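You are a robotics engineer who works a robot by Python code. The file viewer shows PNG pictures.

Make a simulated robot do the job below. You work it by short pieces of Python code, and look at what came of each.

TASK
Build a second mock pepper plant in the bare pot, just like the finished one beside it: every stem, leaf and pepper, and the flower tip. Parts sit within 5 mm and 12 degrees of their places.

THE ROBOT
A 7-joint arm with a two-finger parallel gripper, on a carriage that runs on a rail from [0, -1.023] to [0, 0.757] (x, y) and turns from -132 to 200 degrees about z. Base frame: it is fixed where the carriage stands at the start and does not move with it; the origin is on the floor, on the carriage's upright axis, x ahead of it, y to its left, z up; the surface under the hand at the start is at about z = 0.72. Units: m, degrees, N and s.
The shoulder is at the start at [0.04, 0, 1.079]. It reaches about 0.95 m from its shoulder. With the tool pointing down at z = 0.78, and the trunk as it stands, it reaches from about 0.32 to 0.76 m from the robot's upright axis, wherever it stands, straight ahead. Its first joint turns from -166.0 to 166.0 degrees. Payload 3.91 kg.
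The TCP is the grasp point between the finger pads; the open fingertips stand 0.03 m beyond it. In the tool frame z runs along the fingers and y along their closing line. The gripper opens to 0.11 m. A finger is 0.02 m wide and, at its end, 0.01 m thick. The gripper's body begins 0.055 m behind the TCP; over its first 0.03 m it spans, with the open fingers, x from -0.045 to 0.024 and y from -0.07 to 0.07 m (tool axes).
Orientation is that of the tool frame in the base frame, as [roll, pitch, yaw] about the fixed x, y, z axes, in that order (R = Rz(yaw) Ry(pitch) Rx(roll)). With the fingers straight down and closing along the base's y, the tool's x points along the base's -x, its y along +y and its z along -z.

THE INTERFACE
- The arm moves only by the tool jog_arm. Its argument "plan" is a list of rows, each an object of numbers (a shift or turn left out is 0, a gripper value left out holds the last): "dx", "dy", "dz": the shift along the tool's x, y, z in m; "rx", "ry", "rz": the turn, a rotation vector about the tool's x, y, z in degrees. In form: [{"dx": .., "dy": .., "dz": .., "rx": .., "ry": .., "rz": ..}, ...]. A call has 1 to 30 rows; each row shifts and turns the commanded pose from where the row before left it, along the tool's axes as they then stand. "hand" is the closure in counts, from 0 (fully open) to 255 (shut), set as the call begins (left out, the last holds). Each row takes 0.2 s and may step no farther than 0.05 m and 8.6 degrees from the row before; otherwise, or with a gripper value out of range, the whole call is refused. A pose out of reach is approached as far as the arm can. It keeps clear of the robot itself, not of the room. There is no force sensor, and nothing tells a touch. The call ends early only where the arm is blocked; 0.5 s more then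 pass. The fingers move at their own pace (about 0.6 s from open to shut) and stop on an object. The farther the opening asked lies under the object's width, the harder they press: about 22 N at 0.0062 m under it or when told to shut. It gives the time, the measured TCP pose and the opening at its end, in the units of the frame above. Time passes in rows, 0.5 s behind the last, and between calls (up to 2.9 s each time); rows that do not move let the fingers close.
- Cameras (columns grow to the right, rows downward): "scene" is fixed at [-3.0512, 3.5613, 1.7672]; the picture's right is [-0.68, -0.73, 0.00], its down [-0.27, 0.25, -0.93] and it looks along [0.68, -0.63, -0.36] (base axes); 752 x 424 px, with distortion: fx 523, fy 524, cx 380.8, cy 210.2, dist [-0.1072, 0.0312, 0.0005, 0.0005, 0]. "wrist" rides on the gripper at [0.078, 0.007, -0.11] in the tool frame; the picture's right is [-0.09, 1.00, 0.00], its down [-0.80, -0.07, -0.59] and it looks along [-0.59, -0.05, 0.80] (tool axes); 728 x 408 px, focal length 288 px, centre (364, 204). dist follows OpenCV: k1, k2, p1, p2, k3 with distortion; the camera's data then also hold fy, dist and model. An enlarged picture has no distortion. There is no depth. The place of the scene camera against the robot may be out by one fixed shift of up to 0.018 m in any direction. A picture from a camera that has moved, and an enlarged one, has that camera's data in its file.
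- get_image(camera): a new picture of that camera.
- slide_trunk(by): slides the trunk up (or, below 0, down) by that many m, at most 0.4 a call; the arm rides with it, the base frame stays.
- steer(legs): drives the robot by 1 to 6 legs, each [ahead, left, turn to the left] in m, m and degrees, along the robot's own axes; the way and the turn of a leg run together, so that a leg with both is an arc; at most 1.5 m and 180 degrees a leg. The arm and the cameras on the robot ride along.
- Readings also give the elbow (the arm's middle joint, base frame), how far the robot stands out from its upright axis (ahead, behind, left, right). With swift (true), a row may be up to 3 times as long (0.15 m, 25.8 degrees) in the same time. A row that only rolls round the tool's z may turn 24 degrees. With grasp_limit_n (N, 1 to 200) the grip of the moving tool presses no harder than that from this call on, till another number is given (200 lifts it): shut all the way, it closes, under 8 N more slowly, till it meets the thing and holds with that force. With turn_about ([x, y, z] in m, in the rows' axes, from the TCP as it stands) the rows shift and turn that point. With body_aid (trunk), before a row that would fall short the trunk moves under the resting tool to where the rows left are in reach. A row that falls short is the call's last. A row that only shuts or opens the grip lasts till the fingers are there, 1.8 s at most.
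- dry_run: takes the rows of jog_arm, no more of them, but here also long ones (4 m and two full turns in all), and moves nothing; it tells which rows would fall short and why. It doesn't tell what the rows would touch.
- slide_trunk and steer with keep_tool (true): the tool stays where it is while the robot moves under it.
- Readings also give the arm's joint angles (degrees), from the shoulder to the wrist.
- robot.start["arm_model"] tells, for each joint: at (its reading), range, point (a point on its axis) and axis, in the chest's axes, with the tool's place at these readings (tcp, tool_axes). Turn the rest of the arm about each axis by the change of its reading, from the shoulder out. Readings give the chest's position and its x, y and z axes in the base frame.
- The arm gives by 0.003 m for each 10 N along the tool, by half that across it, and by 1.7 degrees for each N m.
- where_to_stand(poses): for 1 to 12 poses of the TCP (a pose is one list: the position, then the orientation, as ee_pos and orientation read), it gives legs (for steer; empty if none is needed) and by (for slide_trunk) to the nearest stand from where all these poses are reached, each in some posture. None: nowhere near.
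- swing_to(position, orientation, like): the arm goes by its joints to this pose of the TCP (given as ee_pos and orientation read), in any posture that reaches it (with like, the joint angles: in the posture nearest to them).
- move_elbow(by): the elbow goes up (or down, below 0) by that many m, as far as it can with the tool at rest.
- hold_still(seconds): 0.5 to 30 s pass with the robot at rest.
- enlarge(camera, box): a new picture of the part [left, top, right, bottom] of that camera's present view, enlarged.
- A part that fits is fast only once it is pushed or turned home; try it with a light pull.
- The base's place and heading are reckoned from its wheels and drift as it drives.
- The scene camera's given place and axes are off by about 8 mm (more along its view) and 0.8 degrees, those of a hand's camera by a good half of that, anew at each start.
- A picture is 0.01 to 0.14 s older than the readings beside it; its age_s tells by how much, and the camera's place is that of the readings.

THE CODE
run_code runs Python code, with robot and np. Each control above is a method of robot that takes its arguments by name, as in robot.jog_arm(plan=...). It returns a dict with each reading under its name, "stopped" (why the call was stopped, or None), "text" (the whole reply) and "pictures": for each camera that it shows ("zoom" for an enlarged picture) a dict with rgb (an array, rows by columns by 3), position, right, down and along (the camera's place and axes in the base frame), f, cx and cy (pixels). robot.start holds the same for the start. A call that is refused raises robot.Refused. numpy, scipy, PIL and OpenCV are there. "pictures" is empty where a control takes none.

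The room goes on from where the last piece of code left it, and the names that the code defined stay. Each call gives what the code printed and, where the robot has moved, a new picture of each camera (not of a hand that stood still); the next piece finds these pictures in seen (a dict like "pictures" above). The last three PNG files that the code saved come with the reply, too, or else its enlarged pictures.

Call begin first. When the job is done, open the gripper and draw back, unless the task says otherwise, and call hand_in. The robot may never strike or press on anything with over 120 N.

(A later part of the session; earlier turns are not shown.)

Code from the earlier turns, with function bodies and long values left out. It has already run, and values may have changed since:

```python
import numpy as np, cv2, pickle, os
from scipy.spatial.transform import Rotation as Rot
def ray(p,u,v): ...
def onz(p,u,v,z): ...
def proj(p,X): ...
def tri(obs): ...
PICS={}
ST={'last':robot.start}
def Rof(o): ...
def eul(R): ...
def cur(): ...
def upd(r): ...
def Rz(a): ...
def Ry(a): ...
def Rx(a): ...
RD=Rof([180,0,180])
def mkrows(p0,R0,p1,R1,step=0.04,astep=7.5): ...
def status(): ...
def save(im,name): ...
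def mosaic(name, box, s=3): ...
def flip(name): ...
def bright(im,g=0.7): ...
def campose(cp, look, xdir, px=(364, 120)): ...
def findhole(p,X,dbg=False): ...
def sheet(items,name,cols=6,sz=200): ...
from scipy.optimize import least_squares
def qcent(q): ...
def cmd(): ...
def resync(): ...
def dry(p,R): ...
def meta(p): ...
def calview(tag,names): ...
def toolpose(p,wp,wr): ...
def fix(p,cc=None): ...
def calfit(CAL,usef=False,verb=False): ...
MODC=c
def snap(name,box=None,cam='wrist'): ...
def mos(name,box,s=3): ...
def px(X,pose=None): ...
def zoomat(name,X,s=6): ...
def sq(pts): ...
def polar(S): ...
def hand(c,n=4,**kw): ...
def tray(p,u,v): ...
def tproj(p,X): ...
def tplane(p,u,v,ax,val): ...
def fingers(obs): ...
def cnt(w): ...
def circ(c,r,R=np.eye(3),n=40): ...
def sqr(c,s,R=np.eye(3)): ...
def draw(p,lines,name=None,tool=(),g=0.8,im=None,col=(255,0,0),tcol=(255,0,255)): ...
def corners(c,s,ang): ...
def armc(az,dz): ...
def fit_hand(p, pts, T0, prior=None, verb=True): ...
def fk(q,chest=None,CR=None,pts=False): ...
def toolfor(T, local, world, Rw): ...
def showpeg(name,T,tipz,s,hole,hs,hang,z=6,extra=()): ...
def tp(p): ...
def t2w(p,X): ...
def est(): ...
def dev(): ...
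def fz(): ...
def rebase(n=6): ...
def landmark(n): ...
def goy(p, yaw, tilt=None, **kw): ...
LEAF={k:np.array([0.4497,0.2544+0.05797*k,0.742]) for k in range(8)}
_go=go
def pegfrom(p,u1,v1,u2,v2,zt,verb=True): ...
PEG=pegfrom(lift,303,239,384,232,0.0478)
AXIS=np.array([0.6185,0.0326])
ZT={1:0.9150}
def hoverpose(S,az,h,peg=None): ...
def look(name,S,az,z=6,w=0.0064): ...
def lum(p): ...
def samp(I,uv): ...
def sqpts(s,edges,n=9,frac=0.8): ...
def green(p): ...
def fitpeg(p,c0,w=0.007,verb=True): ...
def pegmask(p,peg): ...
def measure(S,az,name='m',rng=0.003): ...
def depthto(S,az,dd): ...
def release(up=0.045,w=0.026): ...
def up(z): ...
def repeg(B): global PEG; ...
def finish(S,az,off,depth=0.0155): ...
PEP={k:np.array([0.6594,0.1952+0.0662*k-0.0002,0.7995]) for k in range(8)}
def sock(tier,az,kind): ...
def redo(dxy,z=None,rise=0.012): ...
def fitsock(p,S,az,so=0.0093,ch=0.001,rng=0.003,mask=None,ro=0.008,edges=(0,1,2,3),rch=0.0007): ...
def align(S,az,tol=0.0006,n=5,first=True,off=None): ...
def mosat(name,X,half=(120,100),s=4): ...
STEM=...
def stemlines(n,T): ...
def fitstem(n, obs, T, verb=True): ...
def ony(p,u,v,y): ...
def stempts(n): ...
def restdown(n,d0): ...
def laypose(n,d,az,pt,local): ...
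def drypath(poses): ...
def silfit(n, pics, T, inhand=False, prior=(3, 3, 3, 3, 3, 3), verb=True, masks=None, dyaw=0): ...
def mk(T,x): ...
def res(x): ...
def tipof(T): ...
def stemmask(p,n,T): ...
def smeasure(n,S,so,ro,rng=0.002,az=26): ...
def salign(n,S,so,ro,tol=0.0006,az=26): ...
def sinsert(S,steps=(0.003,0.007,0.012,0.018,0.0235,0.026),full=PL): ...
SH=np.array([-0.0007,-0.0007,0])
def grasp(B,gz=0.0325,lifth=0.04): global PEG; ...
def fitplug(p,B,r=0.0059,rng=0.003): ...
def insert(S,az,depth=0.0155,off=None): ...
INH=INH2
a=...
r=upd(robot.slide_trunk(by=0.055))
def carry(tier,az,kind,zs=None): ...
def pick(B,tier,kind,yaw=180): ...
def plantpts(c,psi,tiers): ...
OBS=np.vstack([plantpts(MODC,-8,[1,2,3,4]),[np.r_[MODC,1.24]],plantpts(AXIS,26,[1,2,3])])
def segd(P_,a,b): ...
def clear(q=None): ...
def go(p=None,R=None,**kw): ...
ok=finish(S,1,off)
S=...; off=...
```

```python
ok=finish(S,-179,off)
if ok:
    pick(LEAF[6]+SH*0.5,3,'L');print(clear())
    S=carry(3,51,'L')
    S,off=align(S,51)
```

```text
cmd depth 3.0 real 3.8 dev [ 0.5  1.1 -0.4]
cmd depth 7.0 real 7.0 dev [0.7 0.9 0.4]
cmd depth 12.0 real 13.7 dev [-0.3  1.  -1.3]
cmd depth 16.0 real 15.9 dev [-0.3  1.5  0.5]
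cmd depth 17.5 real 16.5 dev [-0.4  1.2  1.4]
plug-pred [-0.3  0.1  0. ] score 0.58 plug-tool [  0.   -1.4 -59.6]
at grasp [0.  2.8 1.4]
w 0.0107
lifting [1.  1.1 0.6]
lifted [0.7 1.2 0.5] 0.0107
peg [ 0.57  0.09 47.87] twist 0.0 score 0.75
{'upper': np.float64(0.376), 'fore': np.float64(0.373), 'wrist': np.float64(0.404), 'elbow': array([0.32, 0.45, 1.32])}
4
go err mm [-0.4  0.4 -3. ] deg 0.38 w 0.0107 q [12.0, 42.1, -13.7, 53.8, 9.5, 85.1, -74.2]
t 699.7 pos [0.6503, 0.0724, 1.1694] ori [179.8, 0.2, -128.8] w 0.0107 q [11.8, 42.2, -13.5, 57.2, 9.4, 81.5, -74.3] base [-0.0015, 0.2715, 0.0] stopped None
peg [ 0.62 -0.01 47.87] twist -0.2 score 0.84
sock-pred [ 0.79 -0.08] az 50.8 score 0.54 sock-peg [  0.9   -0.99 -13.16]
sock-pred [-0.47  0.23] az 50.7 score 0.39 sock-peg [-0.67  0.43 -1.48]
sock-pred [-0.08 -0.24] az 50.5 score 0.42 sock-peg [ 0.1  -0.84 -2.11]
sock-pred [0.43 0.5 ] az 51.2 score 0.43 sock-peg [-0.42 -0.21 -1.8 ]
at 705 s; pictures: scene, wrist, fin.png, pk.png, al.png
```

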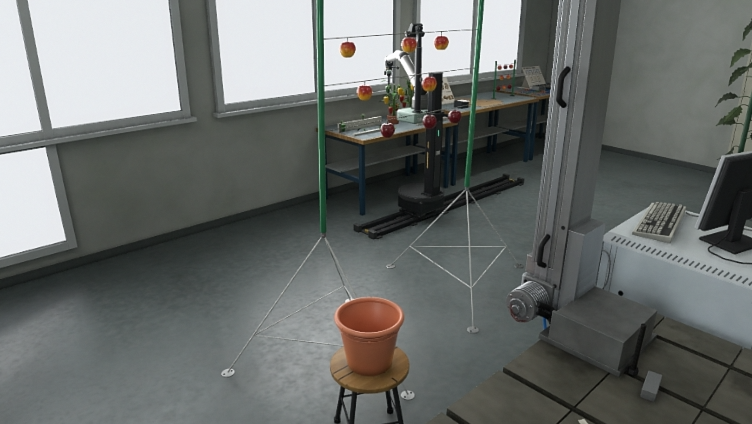

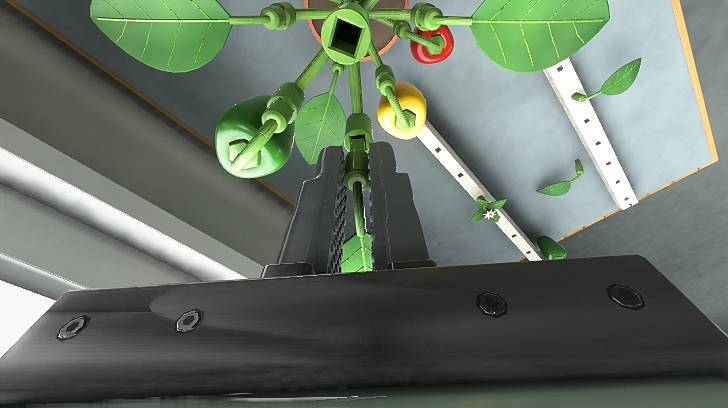

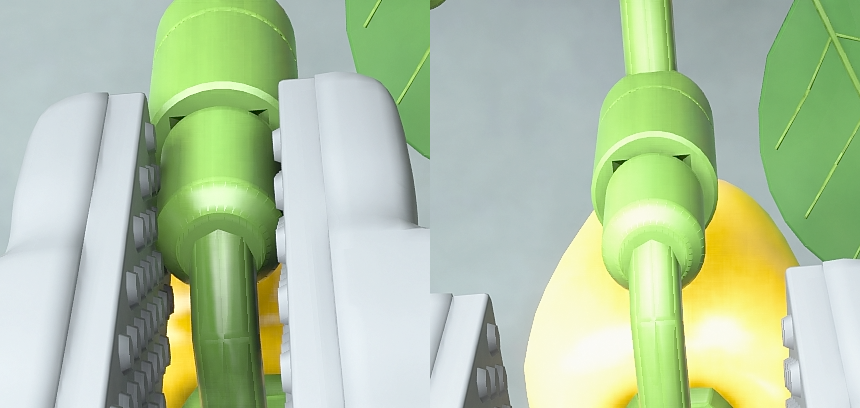

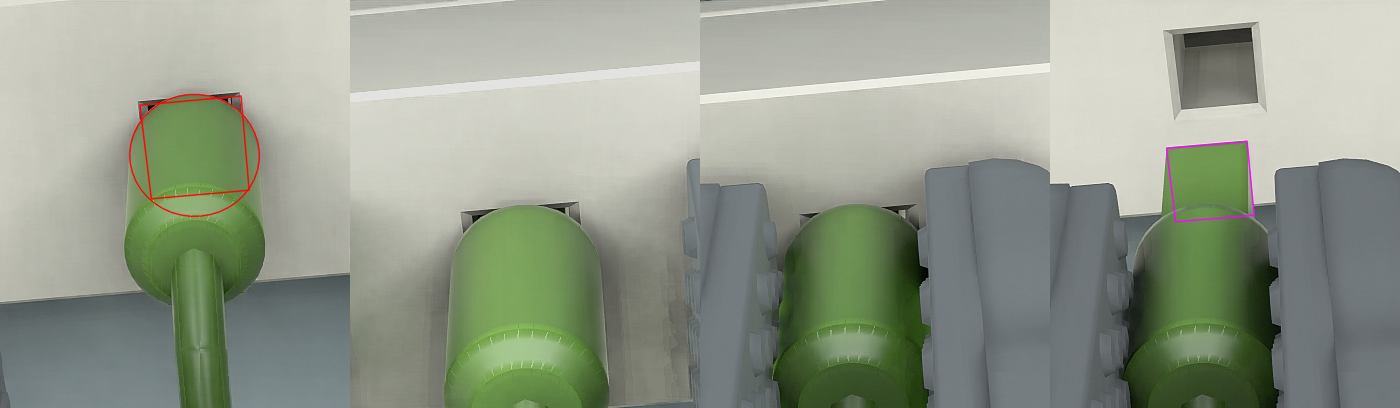

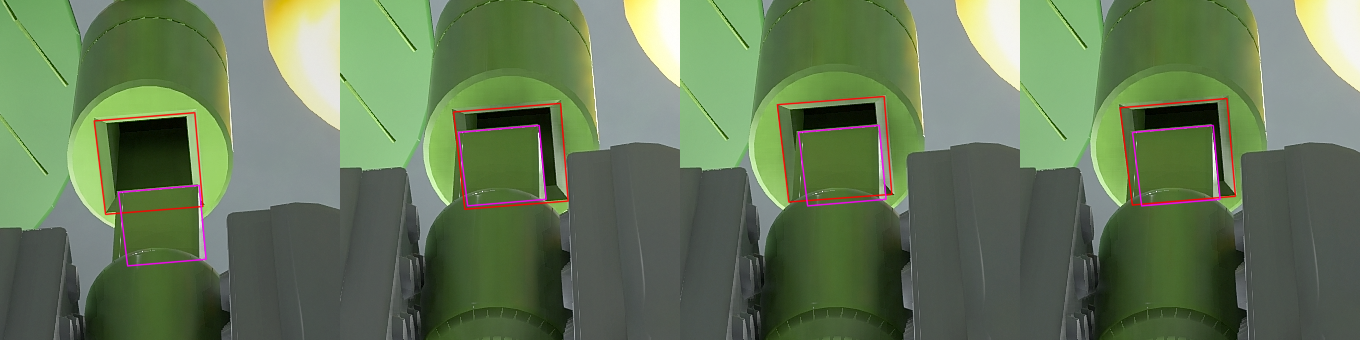

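```python
ok=finish(S,51,off)
if ok:
    pick(LEAF[2]+SH*0.5,3,'L');print(clear())
    S=carry(3,-129,'L')
    S,off=align(S,-129)
```

```text
cmd depth 3.0 real 4.1 dev [ 0.3 -0.2 -0.7]
cmd depth 7.0 real 8.0 dev [ 0.5  0.3 -0.6]
cmd depth 12.0 real 13.1 dev [ 0.9  0.4 -0.7]
cmd depth 16.0 real 16.1 dev [0.7 0.4 0.3]
cmd depth 17.5 real 16.3 dev [0.5 0.8 1.6]
go err mm [-0.5  0.5 -3. ] deg 0.46 w 0.0261 q [12.3, 42.3, -12.4, 58.7, 8.7, 79.7, -74.1]
go err mm [-0.4  2.4 -2.2] deg 0.3 w 0.0277 q [-16.3, 9.2, -5.7, 101.9, 1.0, 68.7, -49.5]
plug-pred [-1.1  0.5  0. ] score 0.54 plug-tool [ -0.6  -0.3 -59.4]
at grasp [ 0.  -0.1 -0.5]
w 0.0108
lifting [ 0.4 -0.2 -0.1]
lifted [-0.   0.2  0.8] 0.0108
peg [ 1.11  0.02 47.25] twist 0.2 score 0.75
{'upper': np.float64(0.342), 'fore': np.float64(0.175), 'wrist': np.float64(0.175), 'elbow': array([0.34, 0.32, 1.36])}
4
t 743.6 pos [0.5862, -0.008, 1.1698] ori [179.9, 0.2, 50.8] w 0.0108 q [16.0, 37.1, -19.8, 67.3, 12.0, 77.5, 94.7] base [-0.0015, 0.2715, 0.0] stopped None
peg [ 1.28 -0.05 47.25] twist -0.2 score 0.78
sock-pred [-0.35 -0.05] az -129.2 score 0.55 sock-peg [  1.    -0.56 -14.66]
sock-pred [ 0.06 -0.09] az -128.6 score 0.46 sock-peg [-0.18 -0.43 -2.49]
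at 746 s; pictures: scene, wrist, fin.png, pk.png, al.png
```

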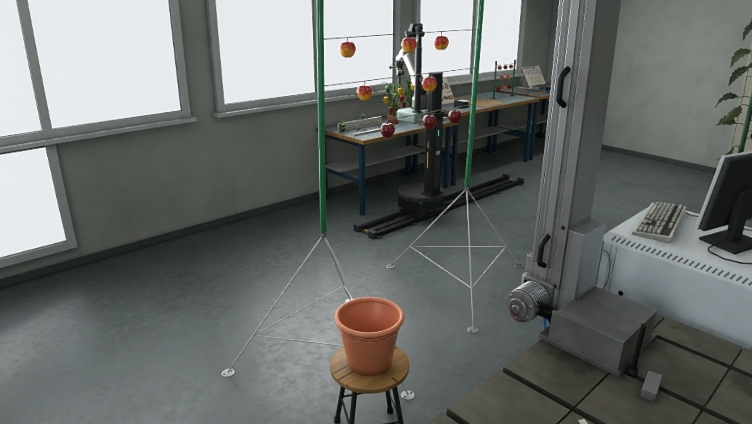

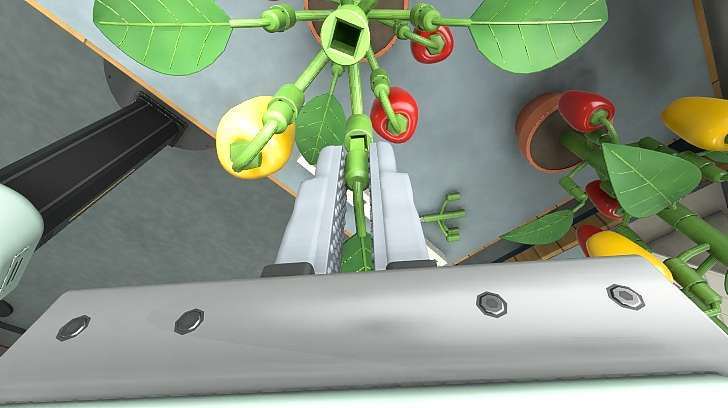

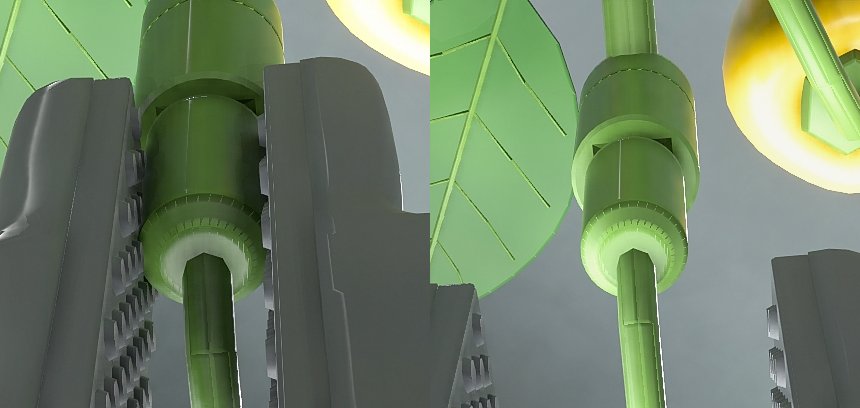

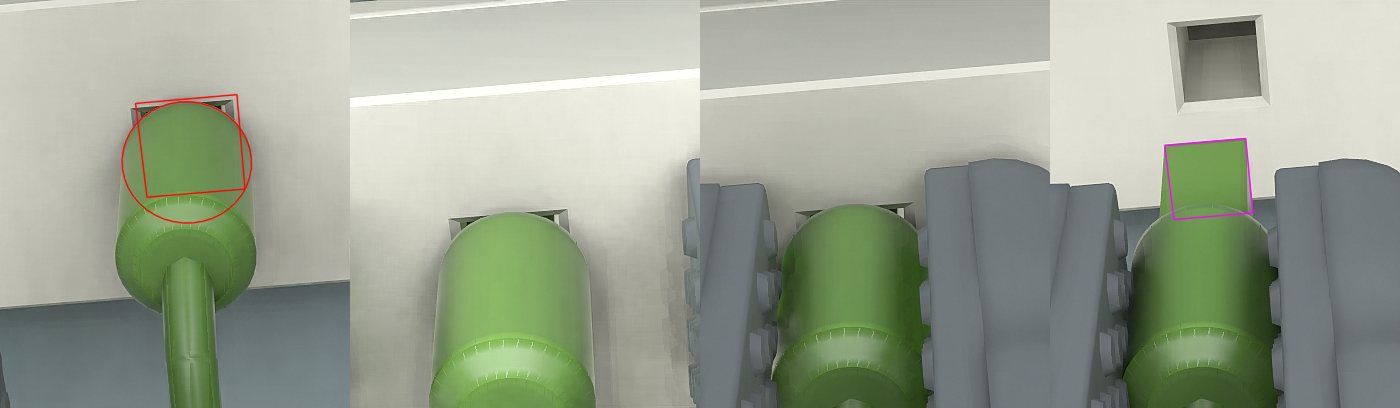

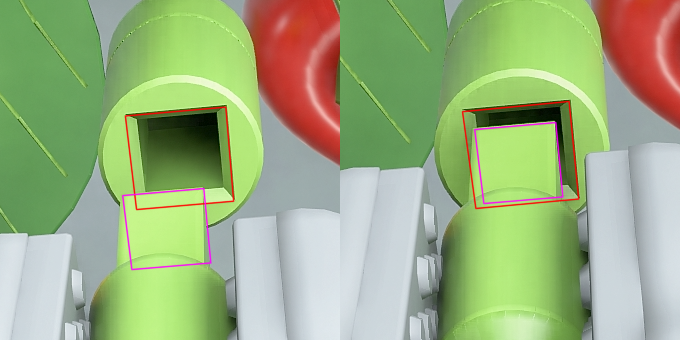

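```python
ok=finish(S,-129,off)
if ok:
    up(1.21);hand(0,1)
    goy([0.48,0.38,1.2],-20,quiet=True)
    XB=np.array([0.525,0.515,0.728])
    goy([0.52,0.51,0.86],0,tilt=Ry(12),post=2)
    a=mosat('lb1',XB,(100,95),5);save(bright(a,.8),'a')
    goy([0.53,0.47,0.85],80,post=2)
    b=mosat('lb2',XB,(110,90),5);save(bright(b,.8),'b')
    goy([0.53,0.56,0.85],-80,post=2)
    c=mosat('lb3',XB,(110,90),5);save(bright(c,.8),'c')
```

```text
cmd depth 3.0 real 3.7 dev [-0.4  1.  -0.3]
cmd depth 7.0 real 5.9 dev [-0.3  0.8  1.5]
cmd depth 12.0 real 11.5 dev [-0.7  0.9  0.9]
cmd depth 16.0 real 16.0 dev [-0.1 -0.2  0.4]
cmd depth 17.5 real 16.5 dev [-0.5 -0.4  1.4]
go err mm [ 0.1 -0.6 -2.5] deg 0.38 w 0.1097 q [-17.6, 54.8, 9.9, 89.2, -4.6, 47.6, 27.9]
go err mm [ 1.  -0.7 -1.5] deg 0.22 w 0.1097 q [-5.3, 52.9, 21.9, 100.1, -32.8, 33.3, -32.7]
go err mm [ 1.8  0.3 -0.6] deg 0.42 w 0.1097 q [-40.1, 55.2, -14.2, 90.6, 19.1, 36.8, 96.8]
at 768 s; pictures: scene, wrist, a.png, b.png, c.png
```

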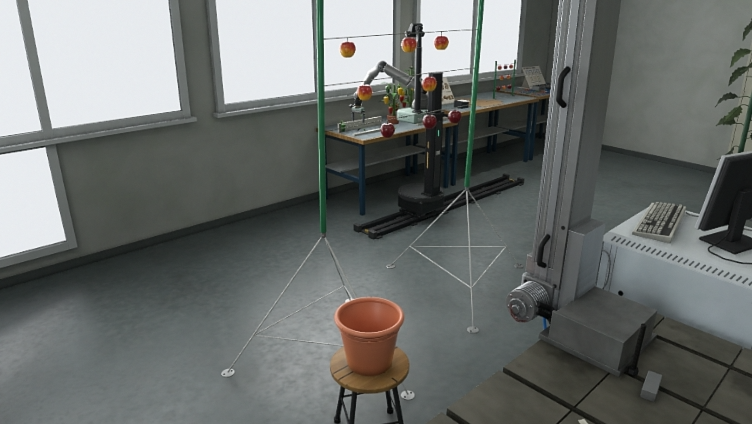

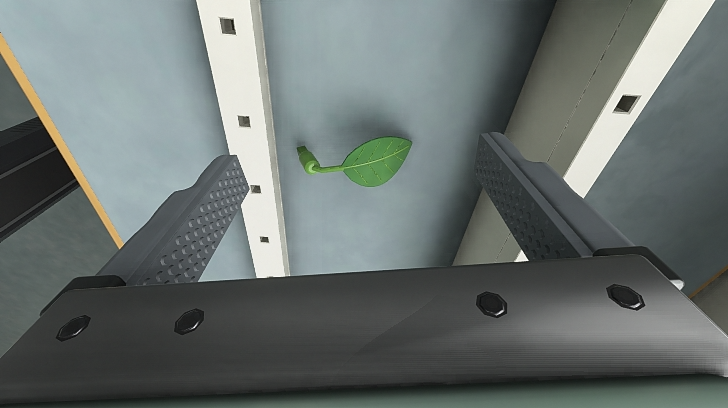

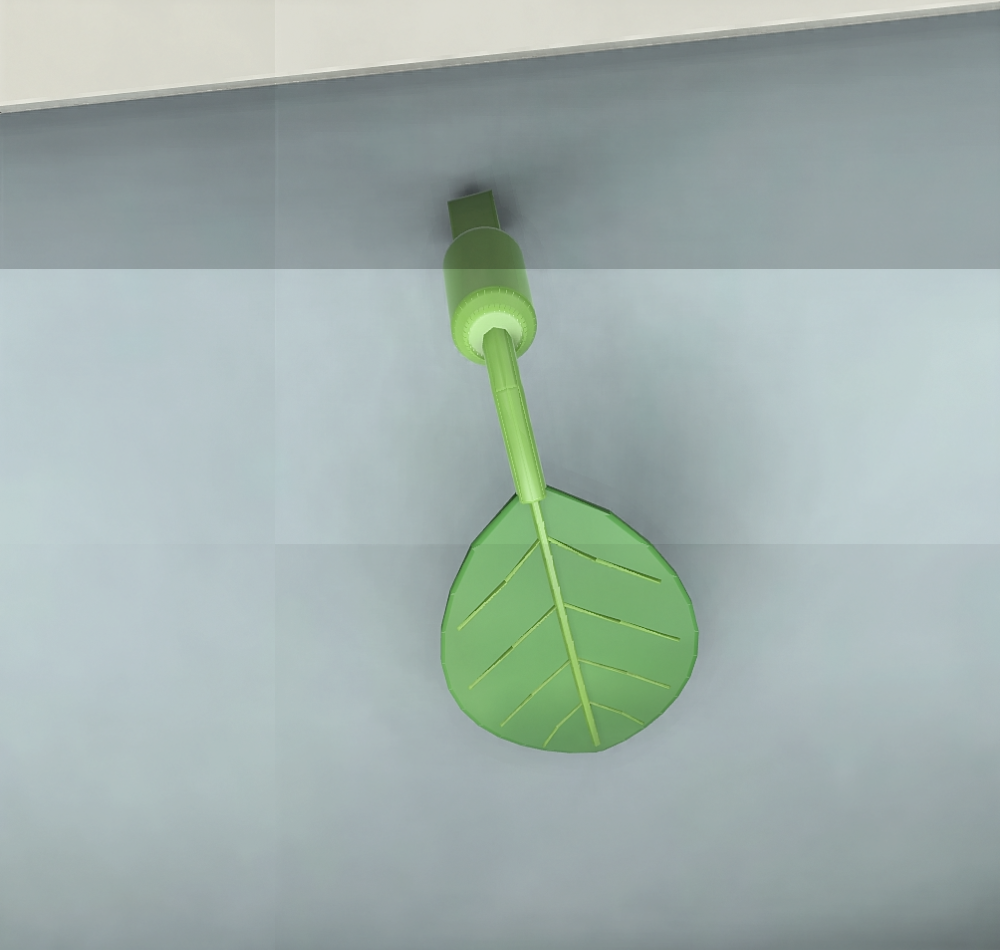

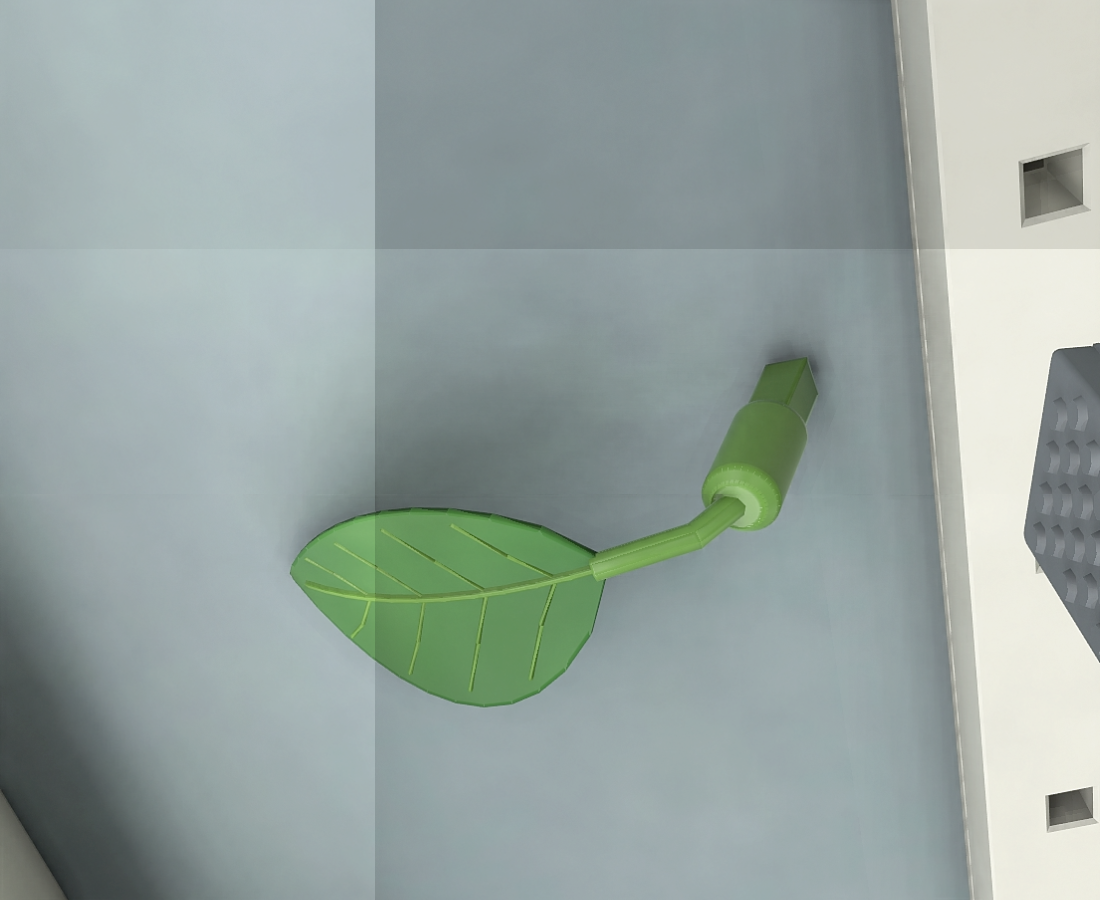

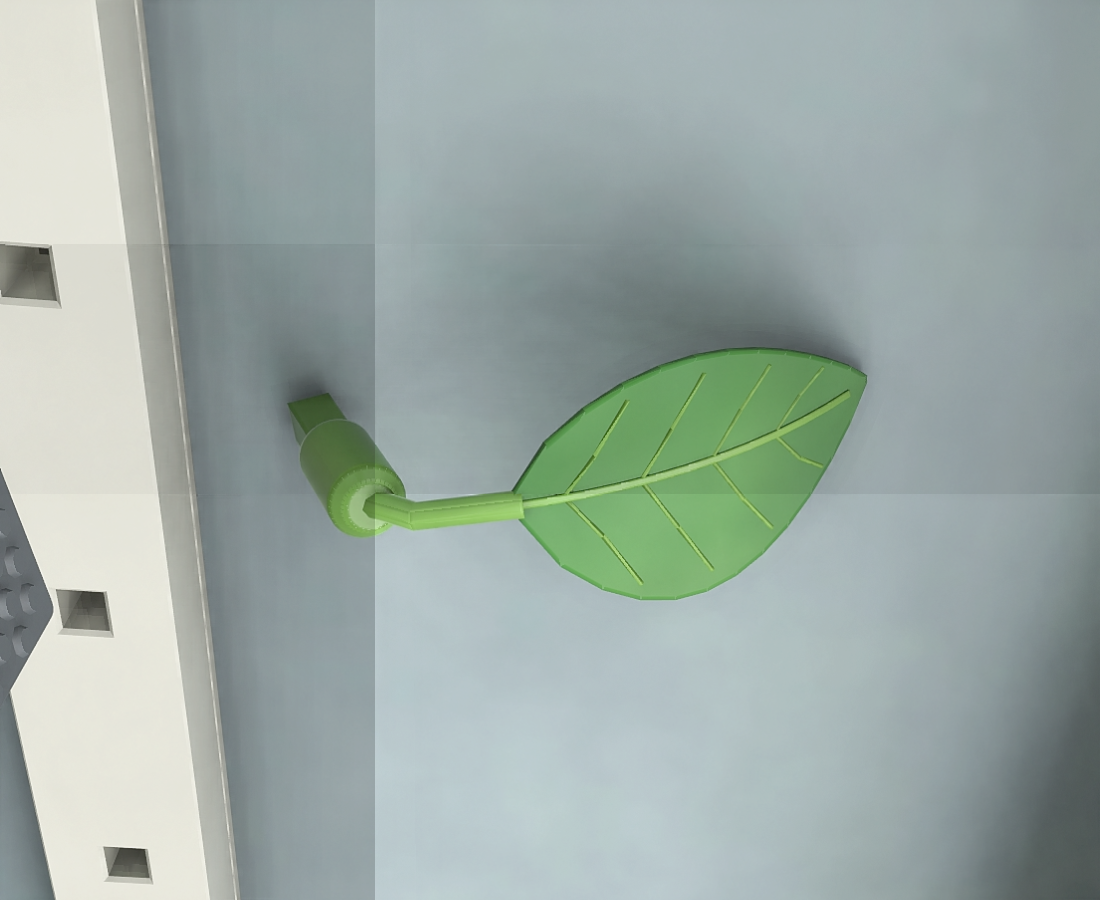

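```python
a,b,c=PICS['lb1'],PICS['lb2'],PICS['lb3']
o={'top':[(a,495,335),(b,738,510),(c,373,506)],'stalk':[(a,533,500),(b,596,568),(c,521,505)],'tip':[(b,291,572),(c,867,378)],'vein':[(a,598,745),(b,306,583),(c,849,393)],
'pbl':[(a,448,202),(b,807,358)],'pbr':[(a,492,191),(b,818,393),(c,288,404)]}
Q={k:tri(v) for k,v in o.items()}
for k in Q: print(k,Q[k])
# leaf frame: origin at plug bottom, z up the plug, x toward the blade
def leafloc(x): return {'top':[0,0,x[0]],'stalk':[x[1],0,x[2]],'tip':[x[3],0,x[4]],'vein':[x[5],0,x[6]],'pbl':[-3.5,-3.5,x[7]],'pbr':[-3.5,3.5,x[7]],'pfl':[3.5,-3.5,x[7]],'pfr':[3.5,3.5,x[7]]}
o['pfl']=[(b,766,365)];o['pfr']=[(c,328,394)]
def res(x):
    R=Rot.from_rotvec(x[3:6],degrees=True).as_matrix();L=leafloc(np.r_[x[6:13],-15.5])
    return np.concatenate([proj(p,(x[:3]+R@np.array(L[k],float))/1000)-[u,v] for k in o for p,u,v in o[k]])
s=least_squares(res,np.r_[Q['top'][0]*1000-[0,0,20],0,25,0,20,22,34,83,24,80,26]);print(s.x.round(1),s.fun.round(0))
LB=(s.x[:3]/1000,Rot.from_rotvec(s.x[3:6],degrees=True).as_matrix());LL={k:np.array(v,float)/1000 for k,v in leafloc(np.r_[s.x[6:13],-15.5]).items()}
print(LB)
```

```text
top (array([0.4995, 0.5166, 0.7541]), [0.8, 0.5, 0.4])
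stalk (array([0.5218, 0.5199, 0.7563]), [0.5, 0.2, 0.3])
tip (array([0.5764, 0.5283, 0.7211]), [0.0, 0.0])
vein (array([0.5729, 0.5279, 0.7268]), [0.2, 0.1, 0.2])
pbl (array([0.4828, 0.5101, 0.7249]), [0.2, 0.2])
pbr (array([0.4818, 0.5171, 0.7235]), [0.3, 0.2, 0.2])
[491.7 515.2 736.5  -2.   24.1   8.7  19.3  19.7  30.5  84.5  21.   78.9  24.7] [ 4.  2. -1. -4. -2.  3.  4. -2. -1. -1.  1.  2. -0.  0. -0. -0.  1. -1. -0. -1.  0.  1.  2.  1. -0. -2.  3. -0.  1.  0. -1.  1. -1. -1.  0.  1.]
(array([0.4917, 0.5152, 0.7365]), array([[ 0.9017, -0.1534,  0.4043],
       [ 0.1389,  0.9882,  0.065 ],
       [-0.4095, -0.0024,  0.9123]]))
at 768 s; pictures: none, as the robot has not moved
```

```python
XA=np.array([0.445,0.215,0.73])
goy([0.45,0.30,0.88],-70,quiet=True)
goy([0.44,0.26,0.85],-80,post=2)
a=mosat('la1',XA,(120,90),5);save(bright(a,.8),'a')
goy([0.42,0.22,0.86],0,tilt=Ry(5),post=2);print(clear())
b=mosat('la2',XA,(100,95),5);save(bright(b,.8),'b')
goy([0.39,0.17,0.85],50,post=2);print(clear())
c=mosat('la3',XA,(110,95),5);save(bright(c,.8),'c')
```

```text
go err mm [ 0.  -0.2 -0.9] deg 0.24 w 0.1097 q [-3.9, 41.6, -6.6, 125.2, 18.3, 14.0, 61.5]
go err mm [ 0.5  0.2 -0.6] deg 0.32 w 0.1097 q [15.5, 40.2, 8.8, 125.3, -18.1, 20.6, 8.6]
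{'upper': np.float64(0.353), 'fore': np.float64(0.055), 'wrist': np.float64(0.046), 'elbow': array([0.31, 0.21, 1.4 ])}
go err mm [ 1.8 -0.4 -0.5] deg 0.3 w 0.1097 q [28.4, 40.4, 13.0, 131.1, -42.4, 12.7, -26.6]
{'upper': np.float64(0.346), 'fore': np.float64(0.064), 'wrist': np.float64(0.057), 'elbow': array([0.29, 0.15, 1.4 ])}
at 776 s; pictures: scene, wrist, a.png, b.png, c.png
```

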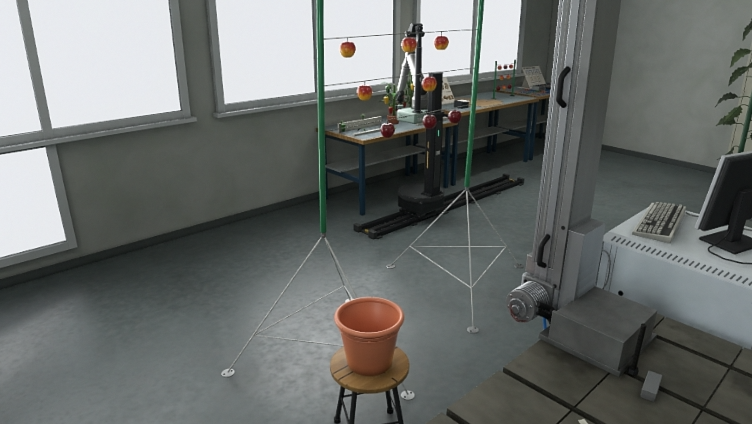

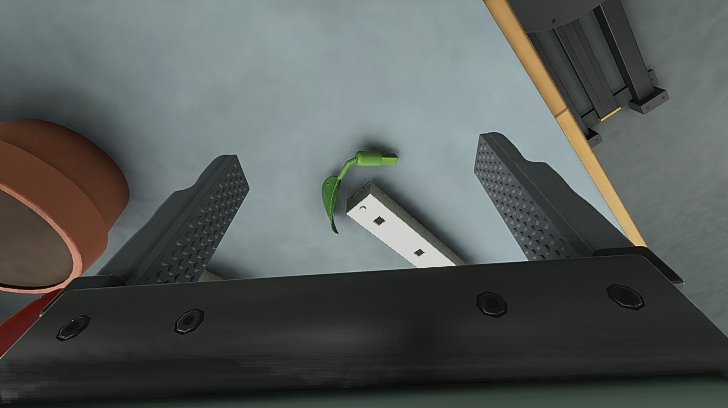

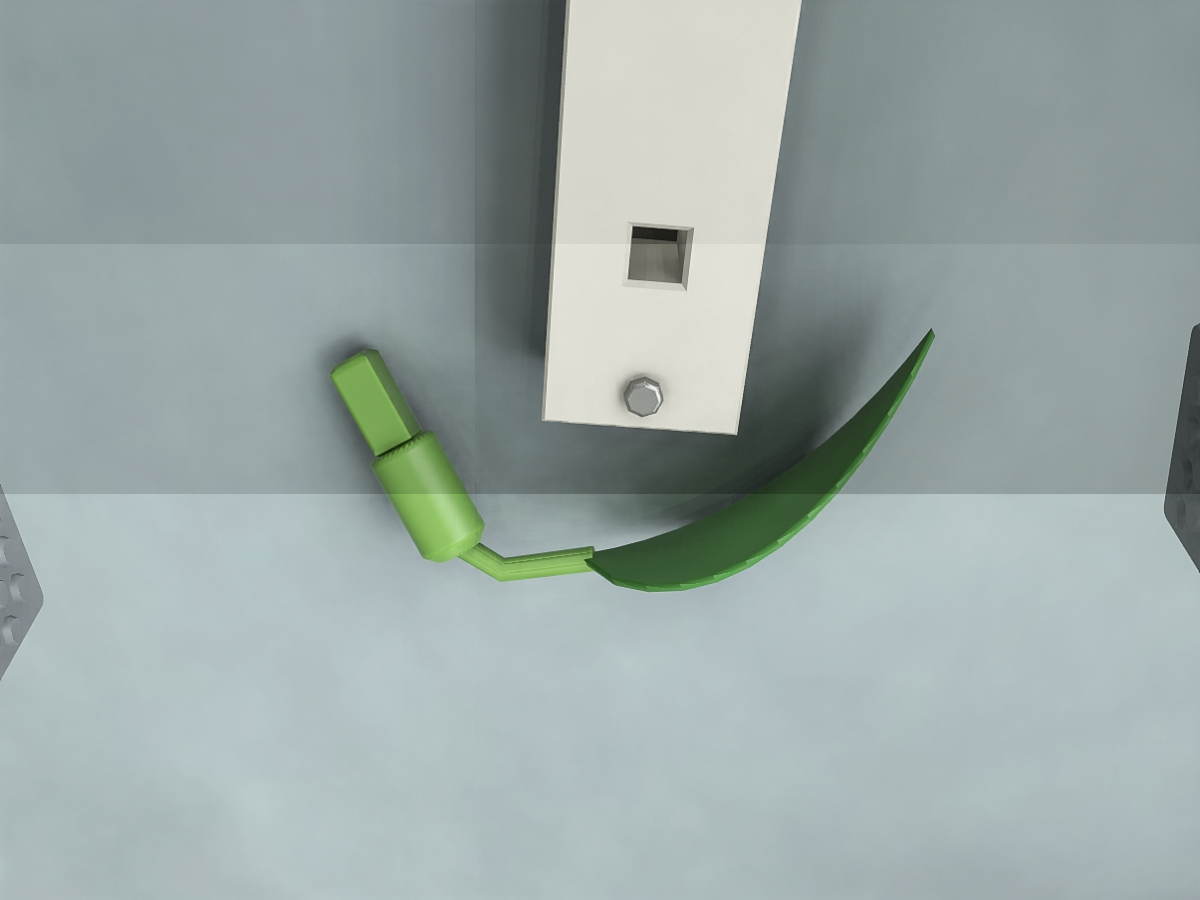

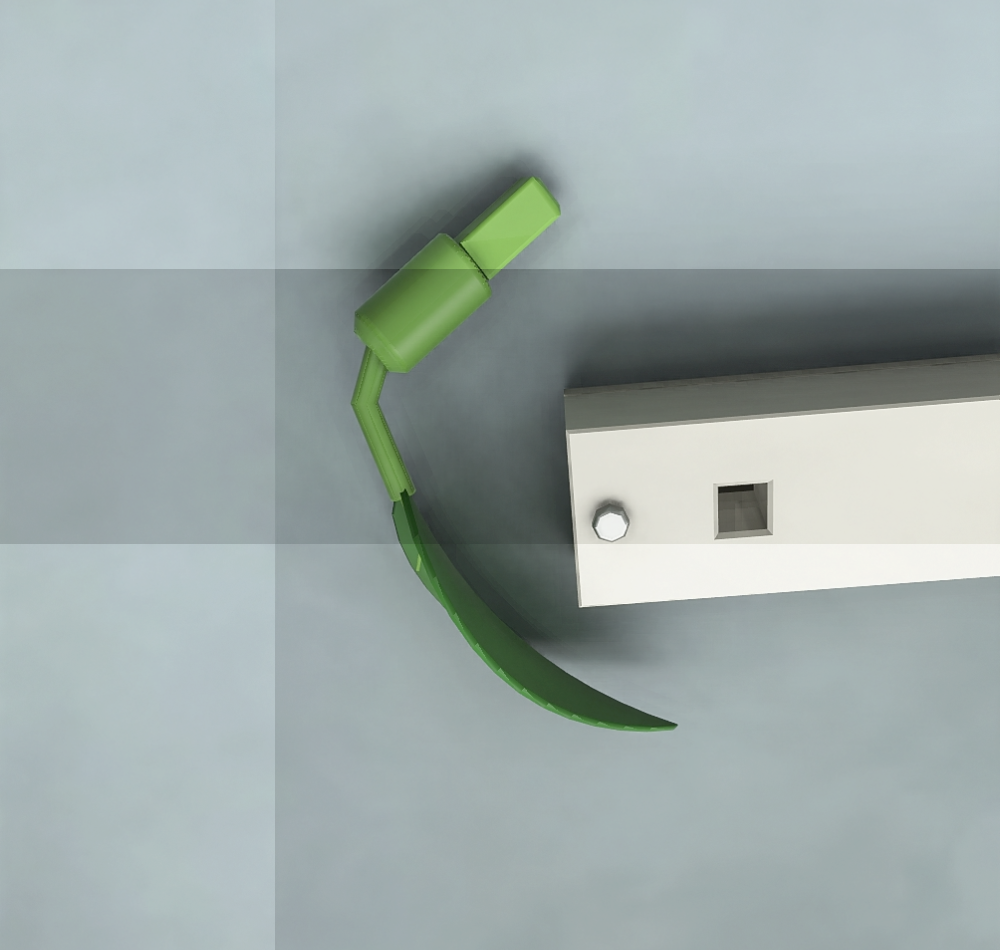

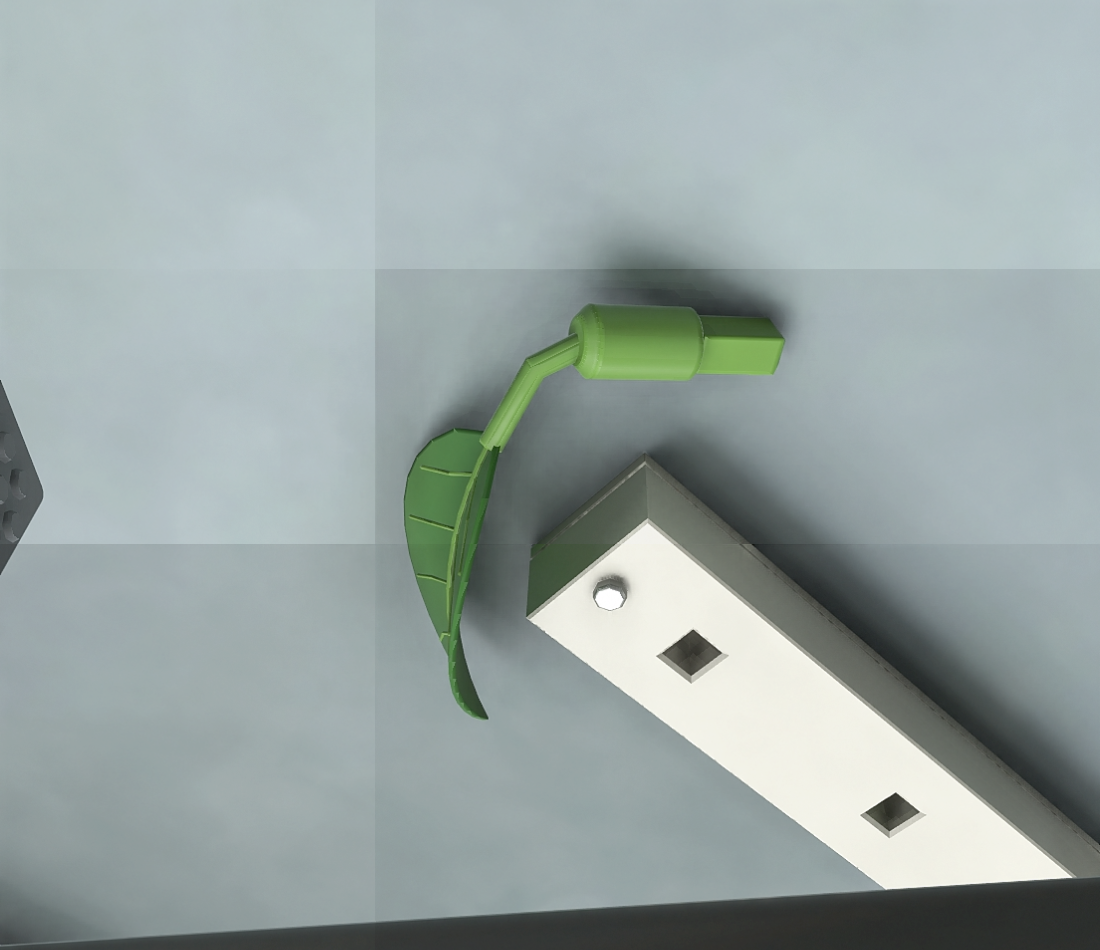

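```python
a,b,c=PICS['la1'],PICS['la2'],PICS['la3']
def fitleaf(o,T,verb=True):
    def res(x):
        t,R=mk(T,x);return np.concatenate([proj(p,t+R@LL[k])-[u,v] for k in o for p,u,v in o[k]])
    s=least_squares(res,np.zeros(6),loss='soft_l1',f_scale=3)
    if verb: print(s.x.round(1),s.fun.round(0))
    return mk(T,s.x)
o={'top':[(a,455,549),(b,375,352),(c,578,345)],'stalk':[(a,592,559),(b,404,495),(c,492,444)],'tip':[(a,933,331),(b,677,726),(c,488,718)],
'pbr':[(a,331,376),(b,532,178),(c,784,339)],'pfr':[(a,367,350),(b,561,211),(c,775,373)]}
for k in o: print(k,tri(o[k]))
LA=fitleaf(o,(np.array([0.41,0.22,0.727]),np.array([[.75,0,.66],[.66,0,-.75],[0,1,0]])@np.eye(3)))
U,_,Vt=np.linalg.svd(LA[1]);LA=fitleaf(o,(LA[0],U@Vt));print(LA)
def leaflines(T):
    t,R=T;Ls=[circ([0,0,0.0005],0.006),circ([0,0,0.0175],0.006),sqr([0,0,-0.0155],0.007),sqr([0,0,0],0.007),np.array([[0,0,-0.0155],LL['top'],LL['stalk'],LL['vein'],LL['tip']])]
    return [t+L@R.T for L in Ls]
save(np.hstack([draw(a,leaflines(LA))[200:750,250:1000],draw(c,leaflines(LA))[200:750,300:900]]),'a')
print('rack corners',onz(b,566,431,0.742),onz(b,581,607,0.742))
```

```text
top (array([0.4217, 0.1981, 0.7346]), [0.3, 0.3, 0.4])
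stalk (array([0.4442, 0.1997, 0.7371]), [0.3, 0.4, 0.2])
tip (array([0.493 , 0.2422, 0.733 ]), [0.5, 0.4, 0.2])
pbr (array([0.4002, 0.2242, 0.7265]), [0.3, 0.3, 0.1])
pfr (array([0.4058, 0.2284, 0.7252]), [0.3, 0.4, 0.1])
[  1.7  -6.9   0.8 -16.8 -10.5  -8.1] [ 2. -1. -3. -1.  2. -1. -1. -1. -2.  1.  2.  2.  0. -5. -1.  1. -1.  0. -1. -4. -0. -0.  1. -1. -1.  2. -1.  5. -2.  1.]
[-0.  -0.  -0.  -0.1  0.  -0. ] [ 2. -0. -3. -1.  2. -1. -1. -1. -2.  1.  2.  2.  1. -6. -1.  1. -1.  0. -1. -4. -0. -1.  1. -1. -1.  2. -1.  5. -1.  1.]
(array([0.4117, 0.2131, 0.7278]), array([[ 0.8393, -0.158 ,  0.5202],
       [ 0.5427,  0.3002, -0.7845],
       [-0.0322,  0.9407,  0.3377]]))
rack corners [0.4341 0.2268 0.742 ] [0.4638 0.2271 0.742 ]
at 776 s; pictures: a.png
```

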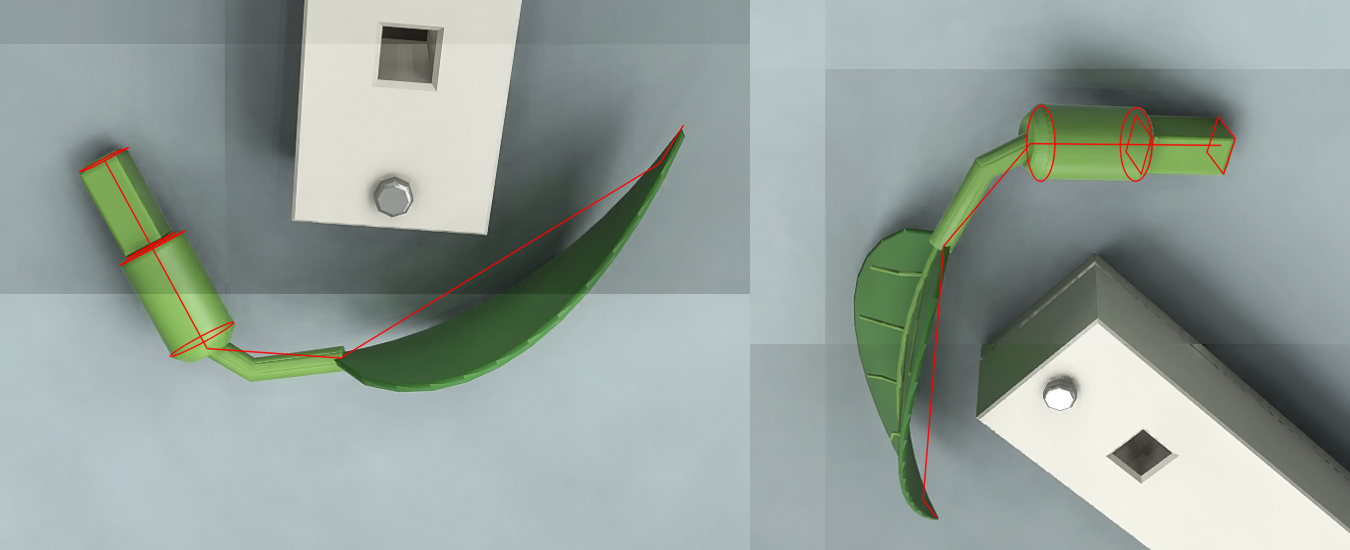

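```python
G=LA[0]+LA[1]@[0,0,0.0108];yawA=np.degrees(np.arctan2(LA[1][1,2],LA[1][0,2]))+180;Rg=Rz(yawA)@RD;pg=G+[0,0,0.0238];print(G,yawA)
INH=(Rg.T@(LA[0]-pg),Rg.T@LA[1])
HB=PEP[5]+SH*0.5
pI,RI=toolfor(INH,[0,0,0],HB+[0,0,0.03],Rz(90));print(pI,eul(RI))
print(drypath([([0.40,0.21,0.85],Rz(90)@RD),(pg+[0,0,0.07],Rg),(pg,Rg),(pg+[0,0,0.1],Rg),([0.45,0.42,0.92],Rz(150)@RD),([0.56,0.50,0.92],Rz(165)@Ry(40)@RD),(pI+[-0.03,0,0.04],RI),(pI,RI),(pI-[0,0,0.03],RI)]))
hand(cnt(0.021),1)
go([0.40,0.21,0.85],Rz(90)@RD,quiet=True);go(pg+[0,0,0.07],Rg,quiet=True);ST['yaw']=yawA
go(pg+[0,0,0.03],step=0.012,post=2);print(clear())
a=zoomat('a',G,4);draw(a,leaflines(LA),'a');t_,R_=tp(a);print(R_.T@(G-t_)*1000)
```

```text
[0.4173 0.2046 0.7315] 123.54788283917718
[0.6367 0.5249 0.8483] [180.     -70.2618   1.9611]
14
every row is in reach
go err mm [2.1 0.  0.9] deg 0.05 w 0.0214 q [26.9, 52.8, 17.8, 124.7, -75.1, 14.6, -64.9]
{'upper': np.float64(0.266), 'fore': np.float64(0.049), 'wrist': np.float64(0.05), 'elbow': array([0.33, 0.14, 1.34])}
[-0.3011  0.363  53.8094]
at 781 s; pictures: scene, wrist, a.png
```

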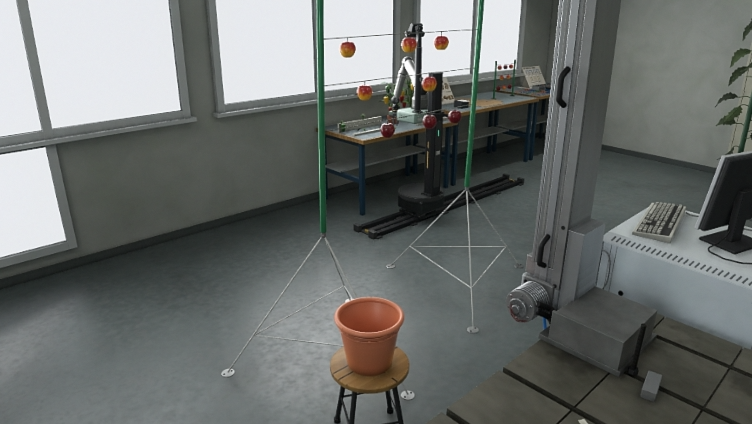

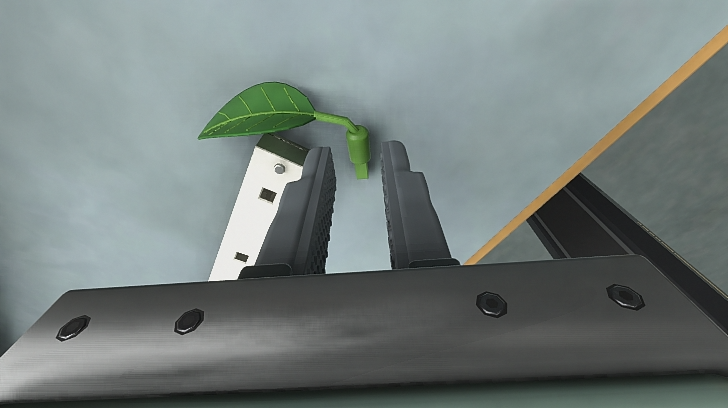

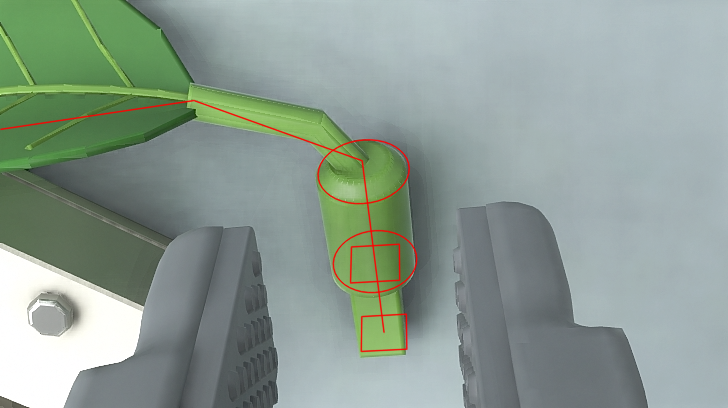

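```python
go(pg+[0,0,0.008],step=0.008,quiet=True);print(dev())
go(pg+[0,0,0.0003],step=0.004,post=2,quiet=True);print(dev())
pre=snap('pre',[270,100,452,202])
print(hand(cnt(0.016),3),hand(255,5));print(dev())
post=snap('post',[270,100,452,202]);t_,R_=tp(post);INH=(R_.T@(LA[0]-t_),R_.T@LA[1]);print(INH[0]*1000)
go(cmd()[0]+[0,0,0.012],step=0.004,quiet=True);go(cmd()[0]+[-0.01,0.01,0.06],step=0.015,post=1)
save(np.vstack([draw(pre,leaflines(LA)),draw(post,leaflines(LA))]),'a')
lift=mos('lift',[130,70,430,240],4);save(draw(lift,[],tool=leaflines(INH)),'b')
```

```text
[-0.  -0.4 -0.5]
[ 0.9 -0.4  0.1]
0.0157 0.0108
[ 0.9 -0.5  0.1]
[-10.5715   0.0437  27.25  ]
go err mm [ 0.8 -0.9 -1.8] deg 0.25 w 0.0108 q [30.4, 46.6, 23.1, 129.2, -68.9, 17.8, -69.6]
at 788 s; pictures: scene, wrist, a.png, b.png
```

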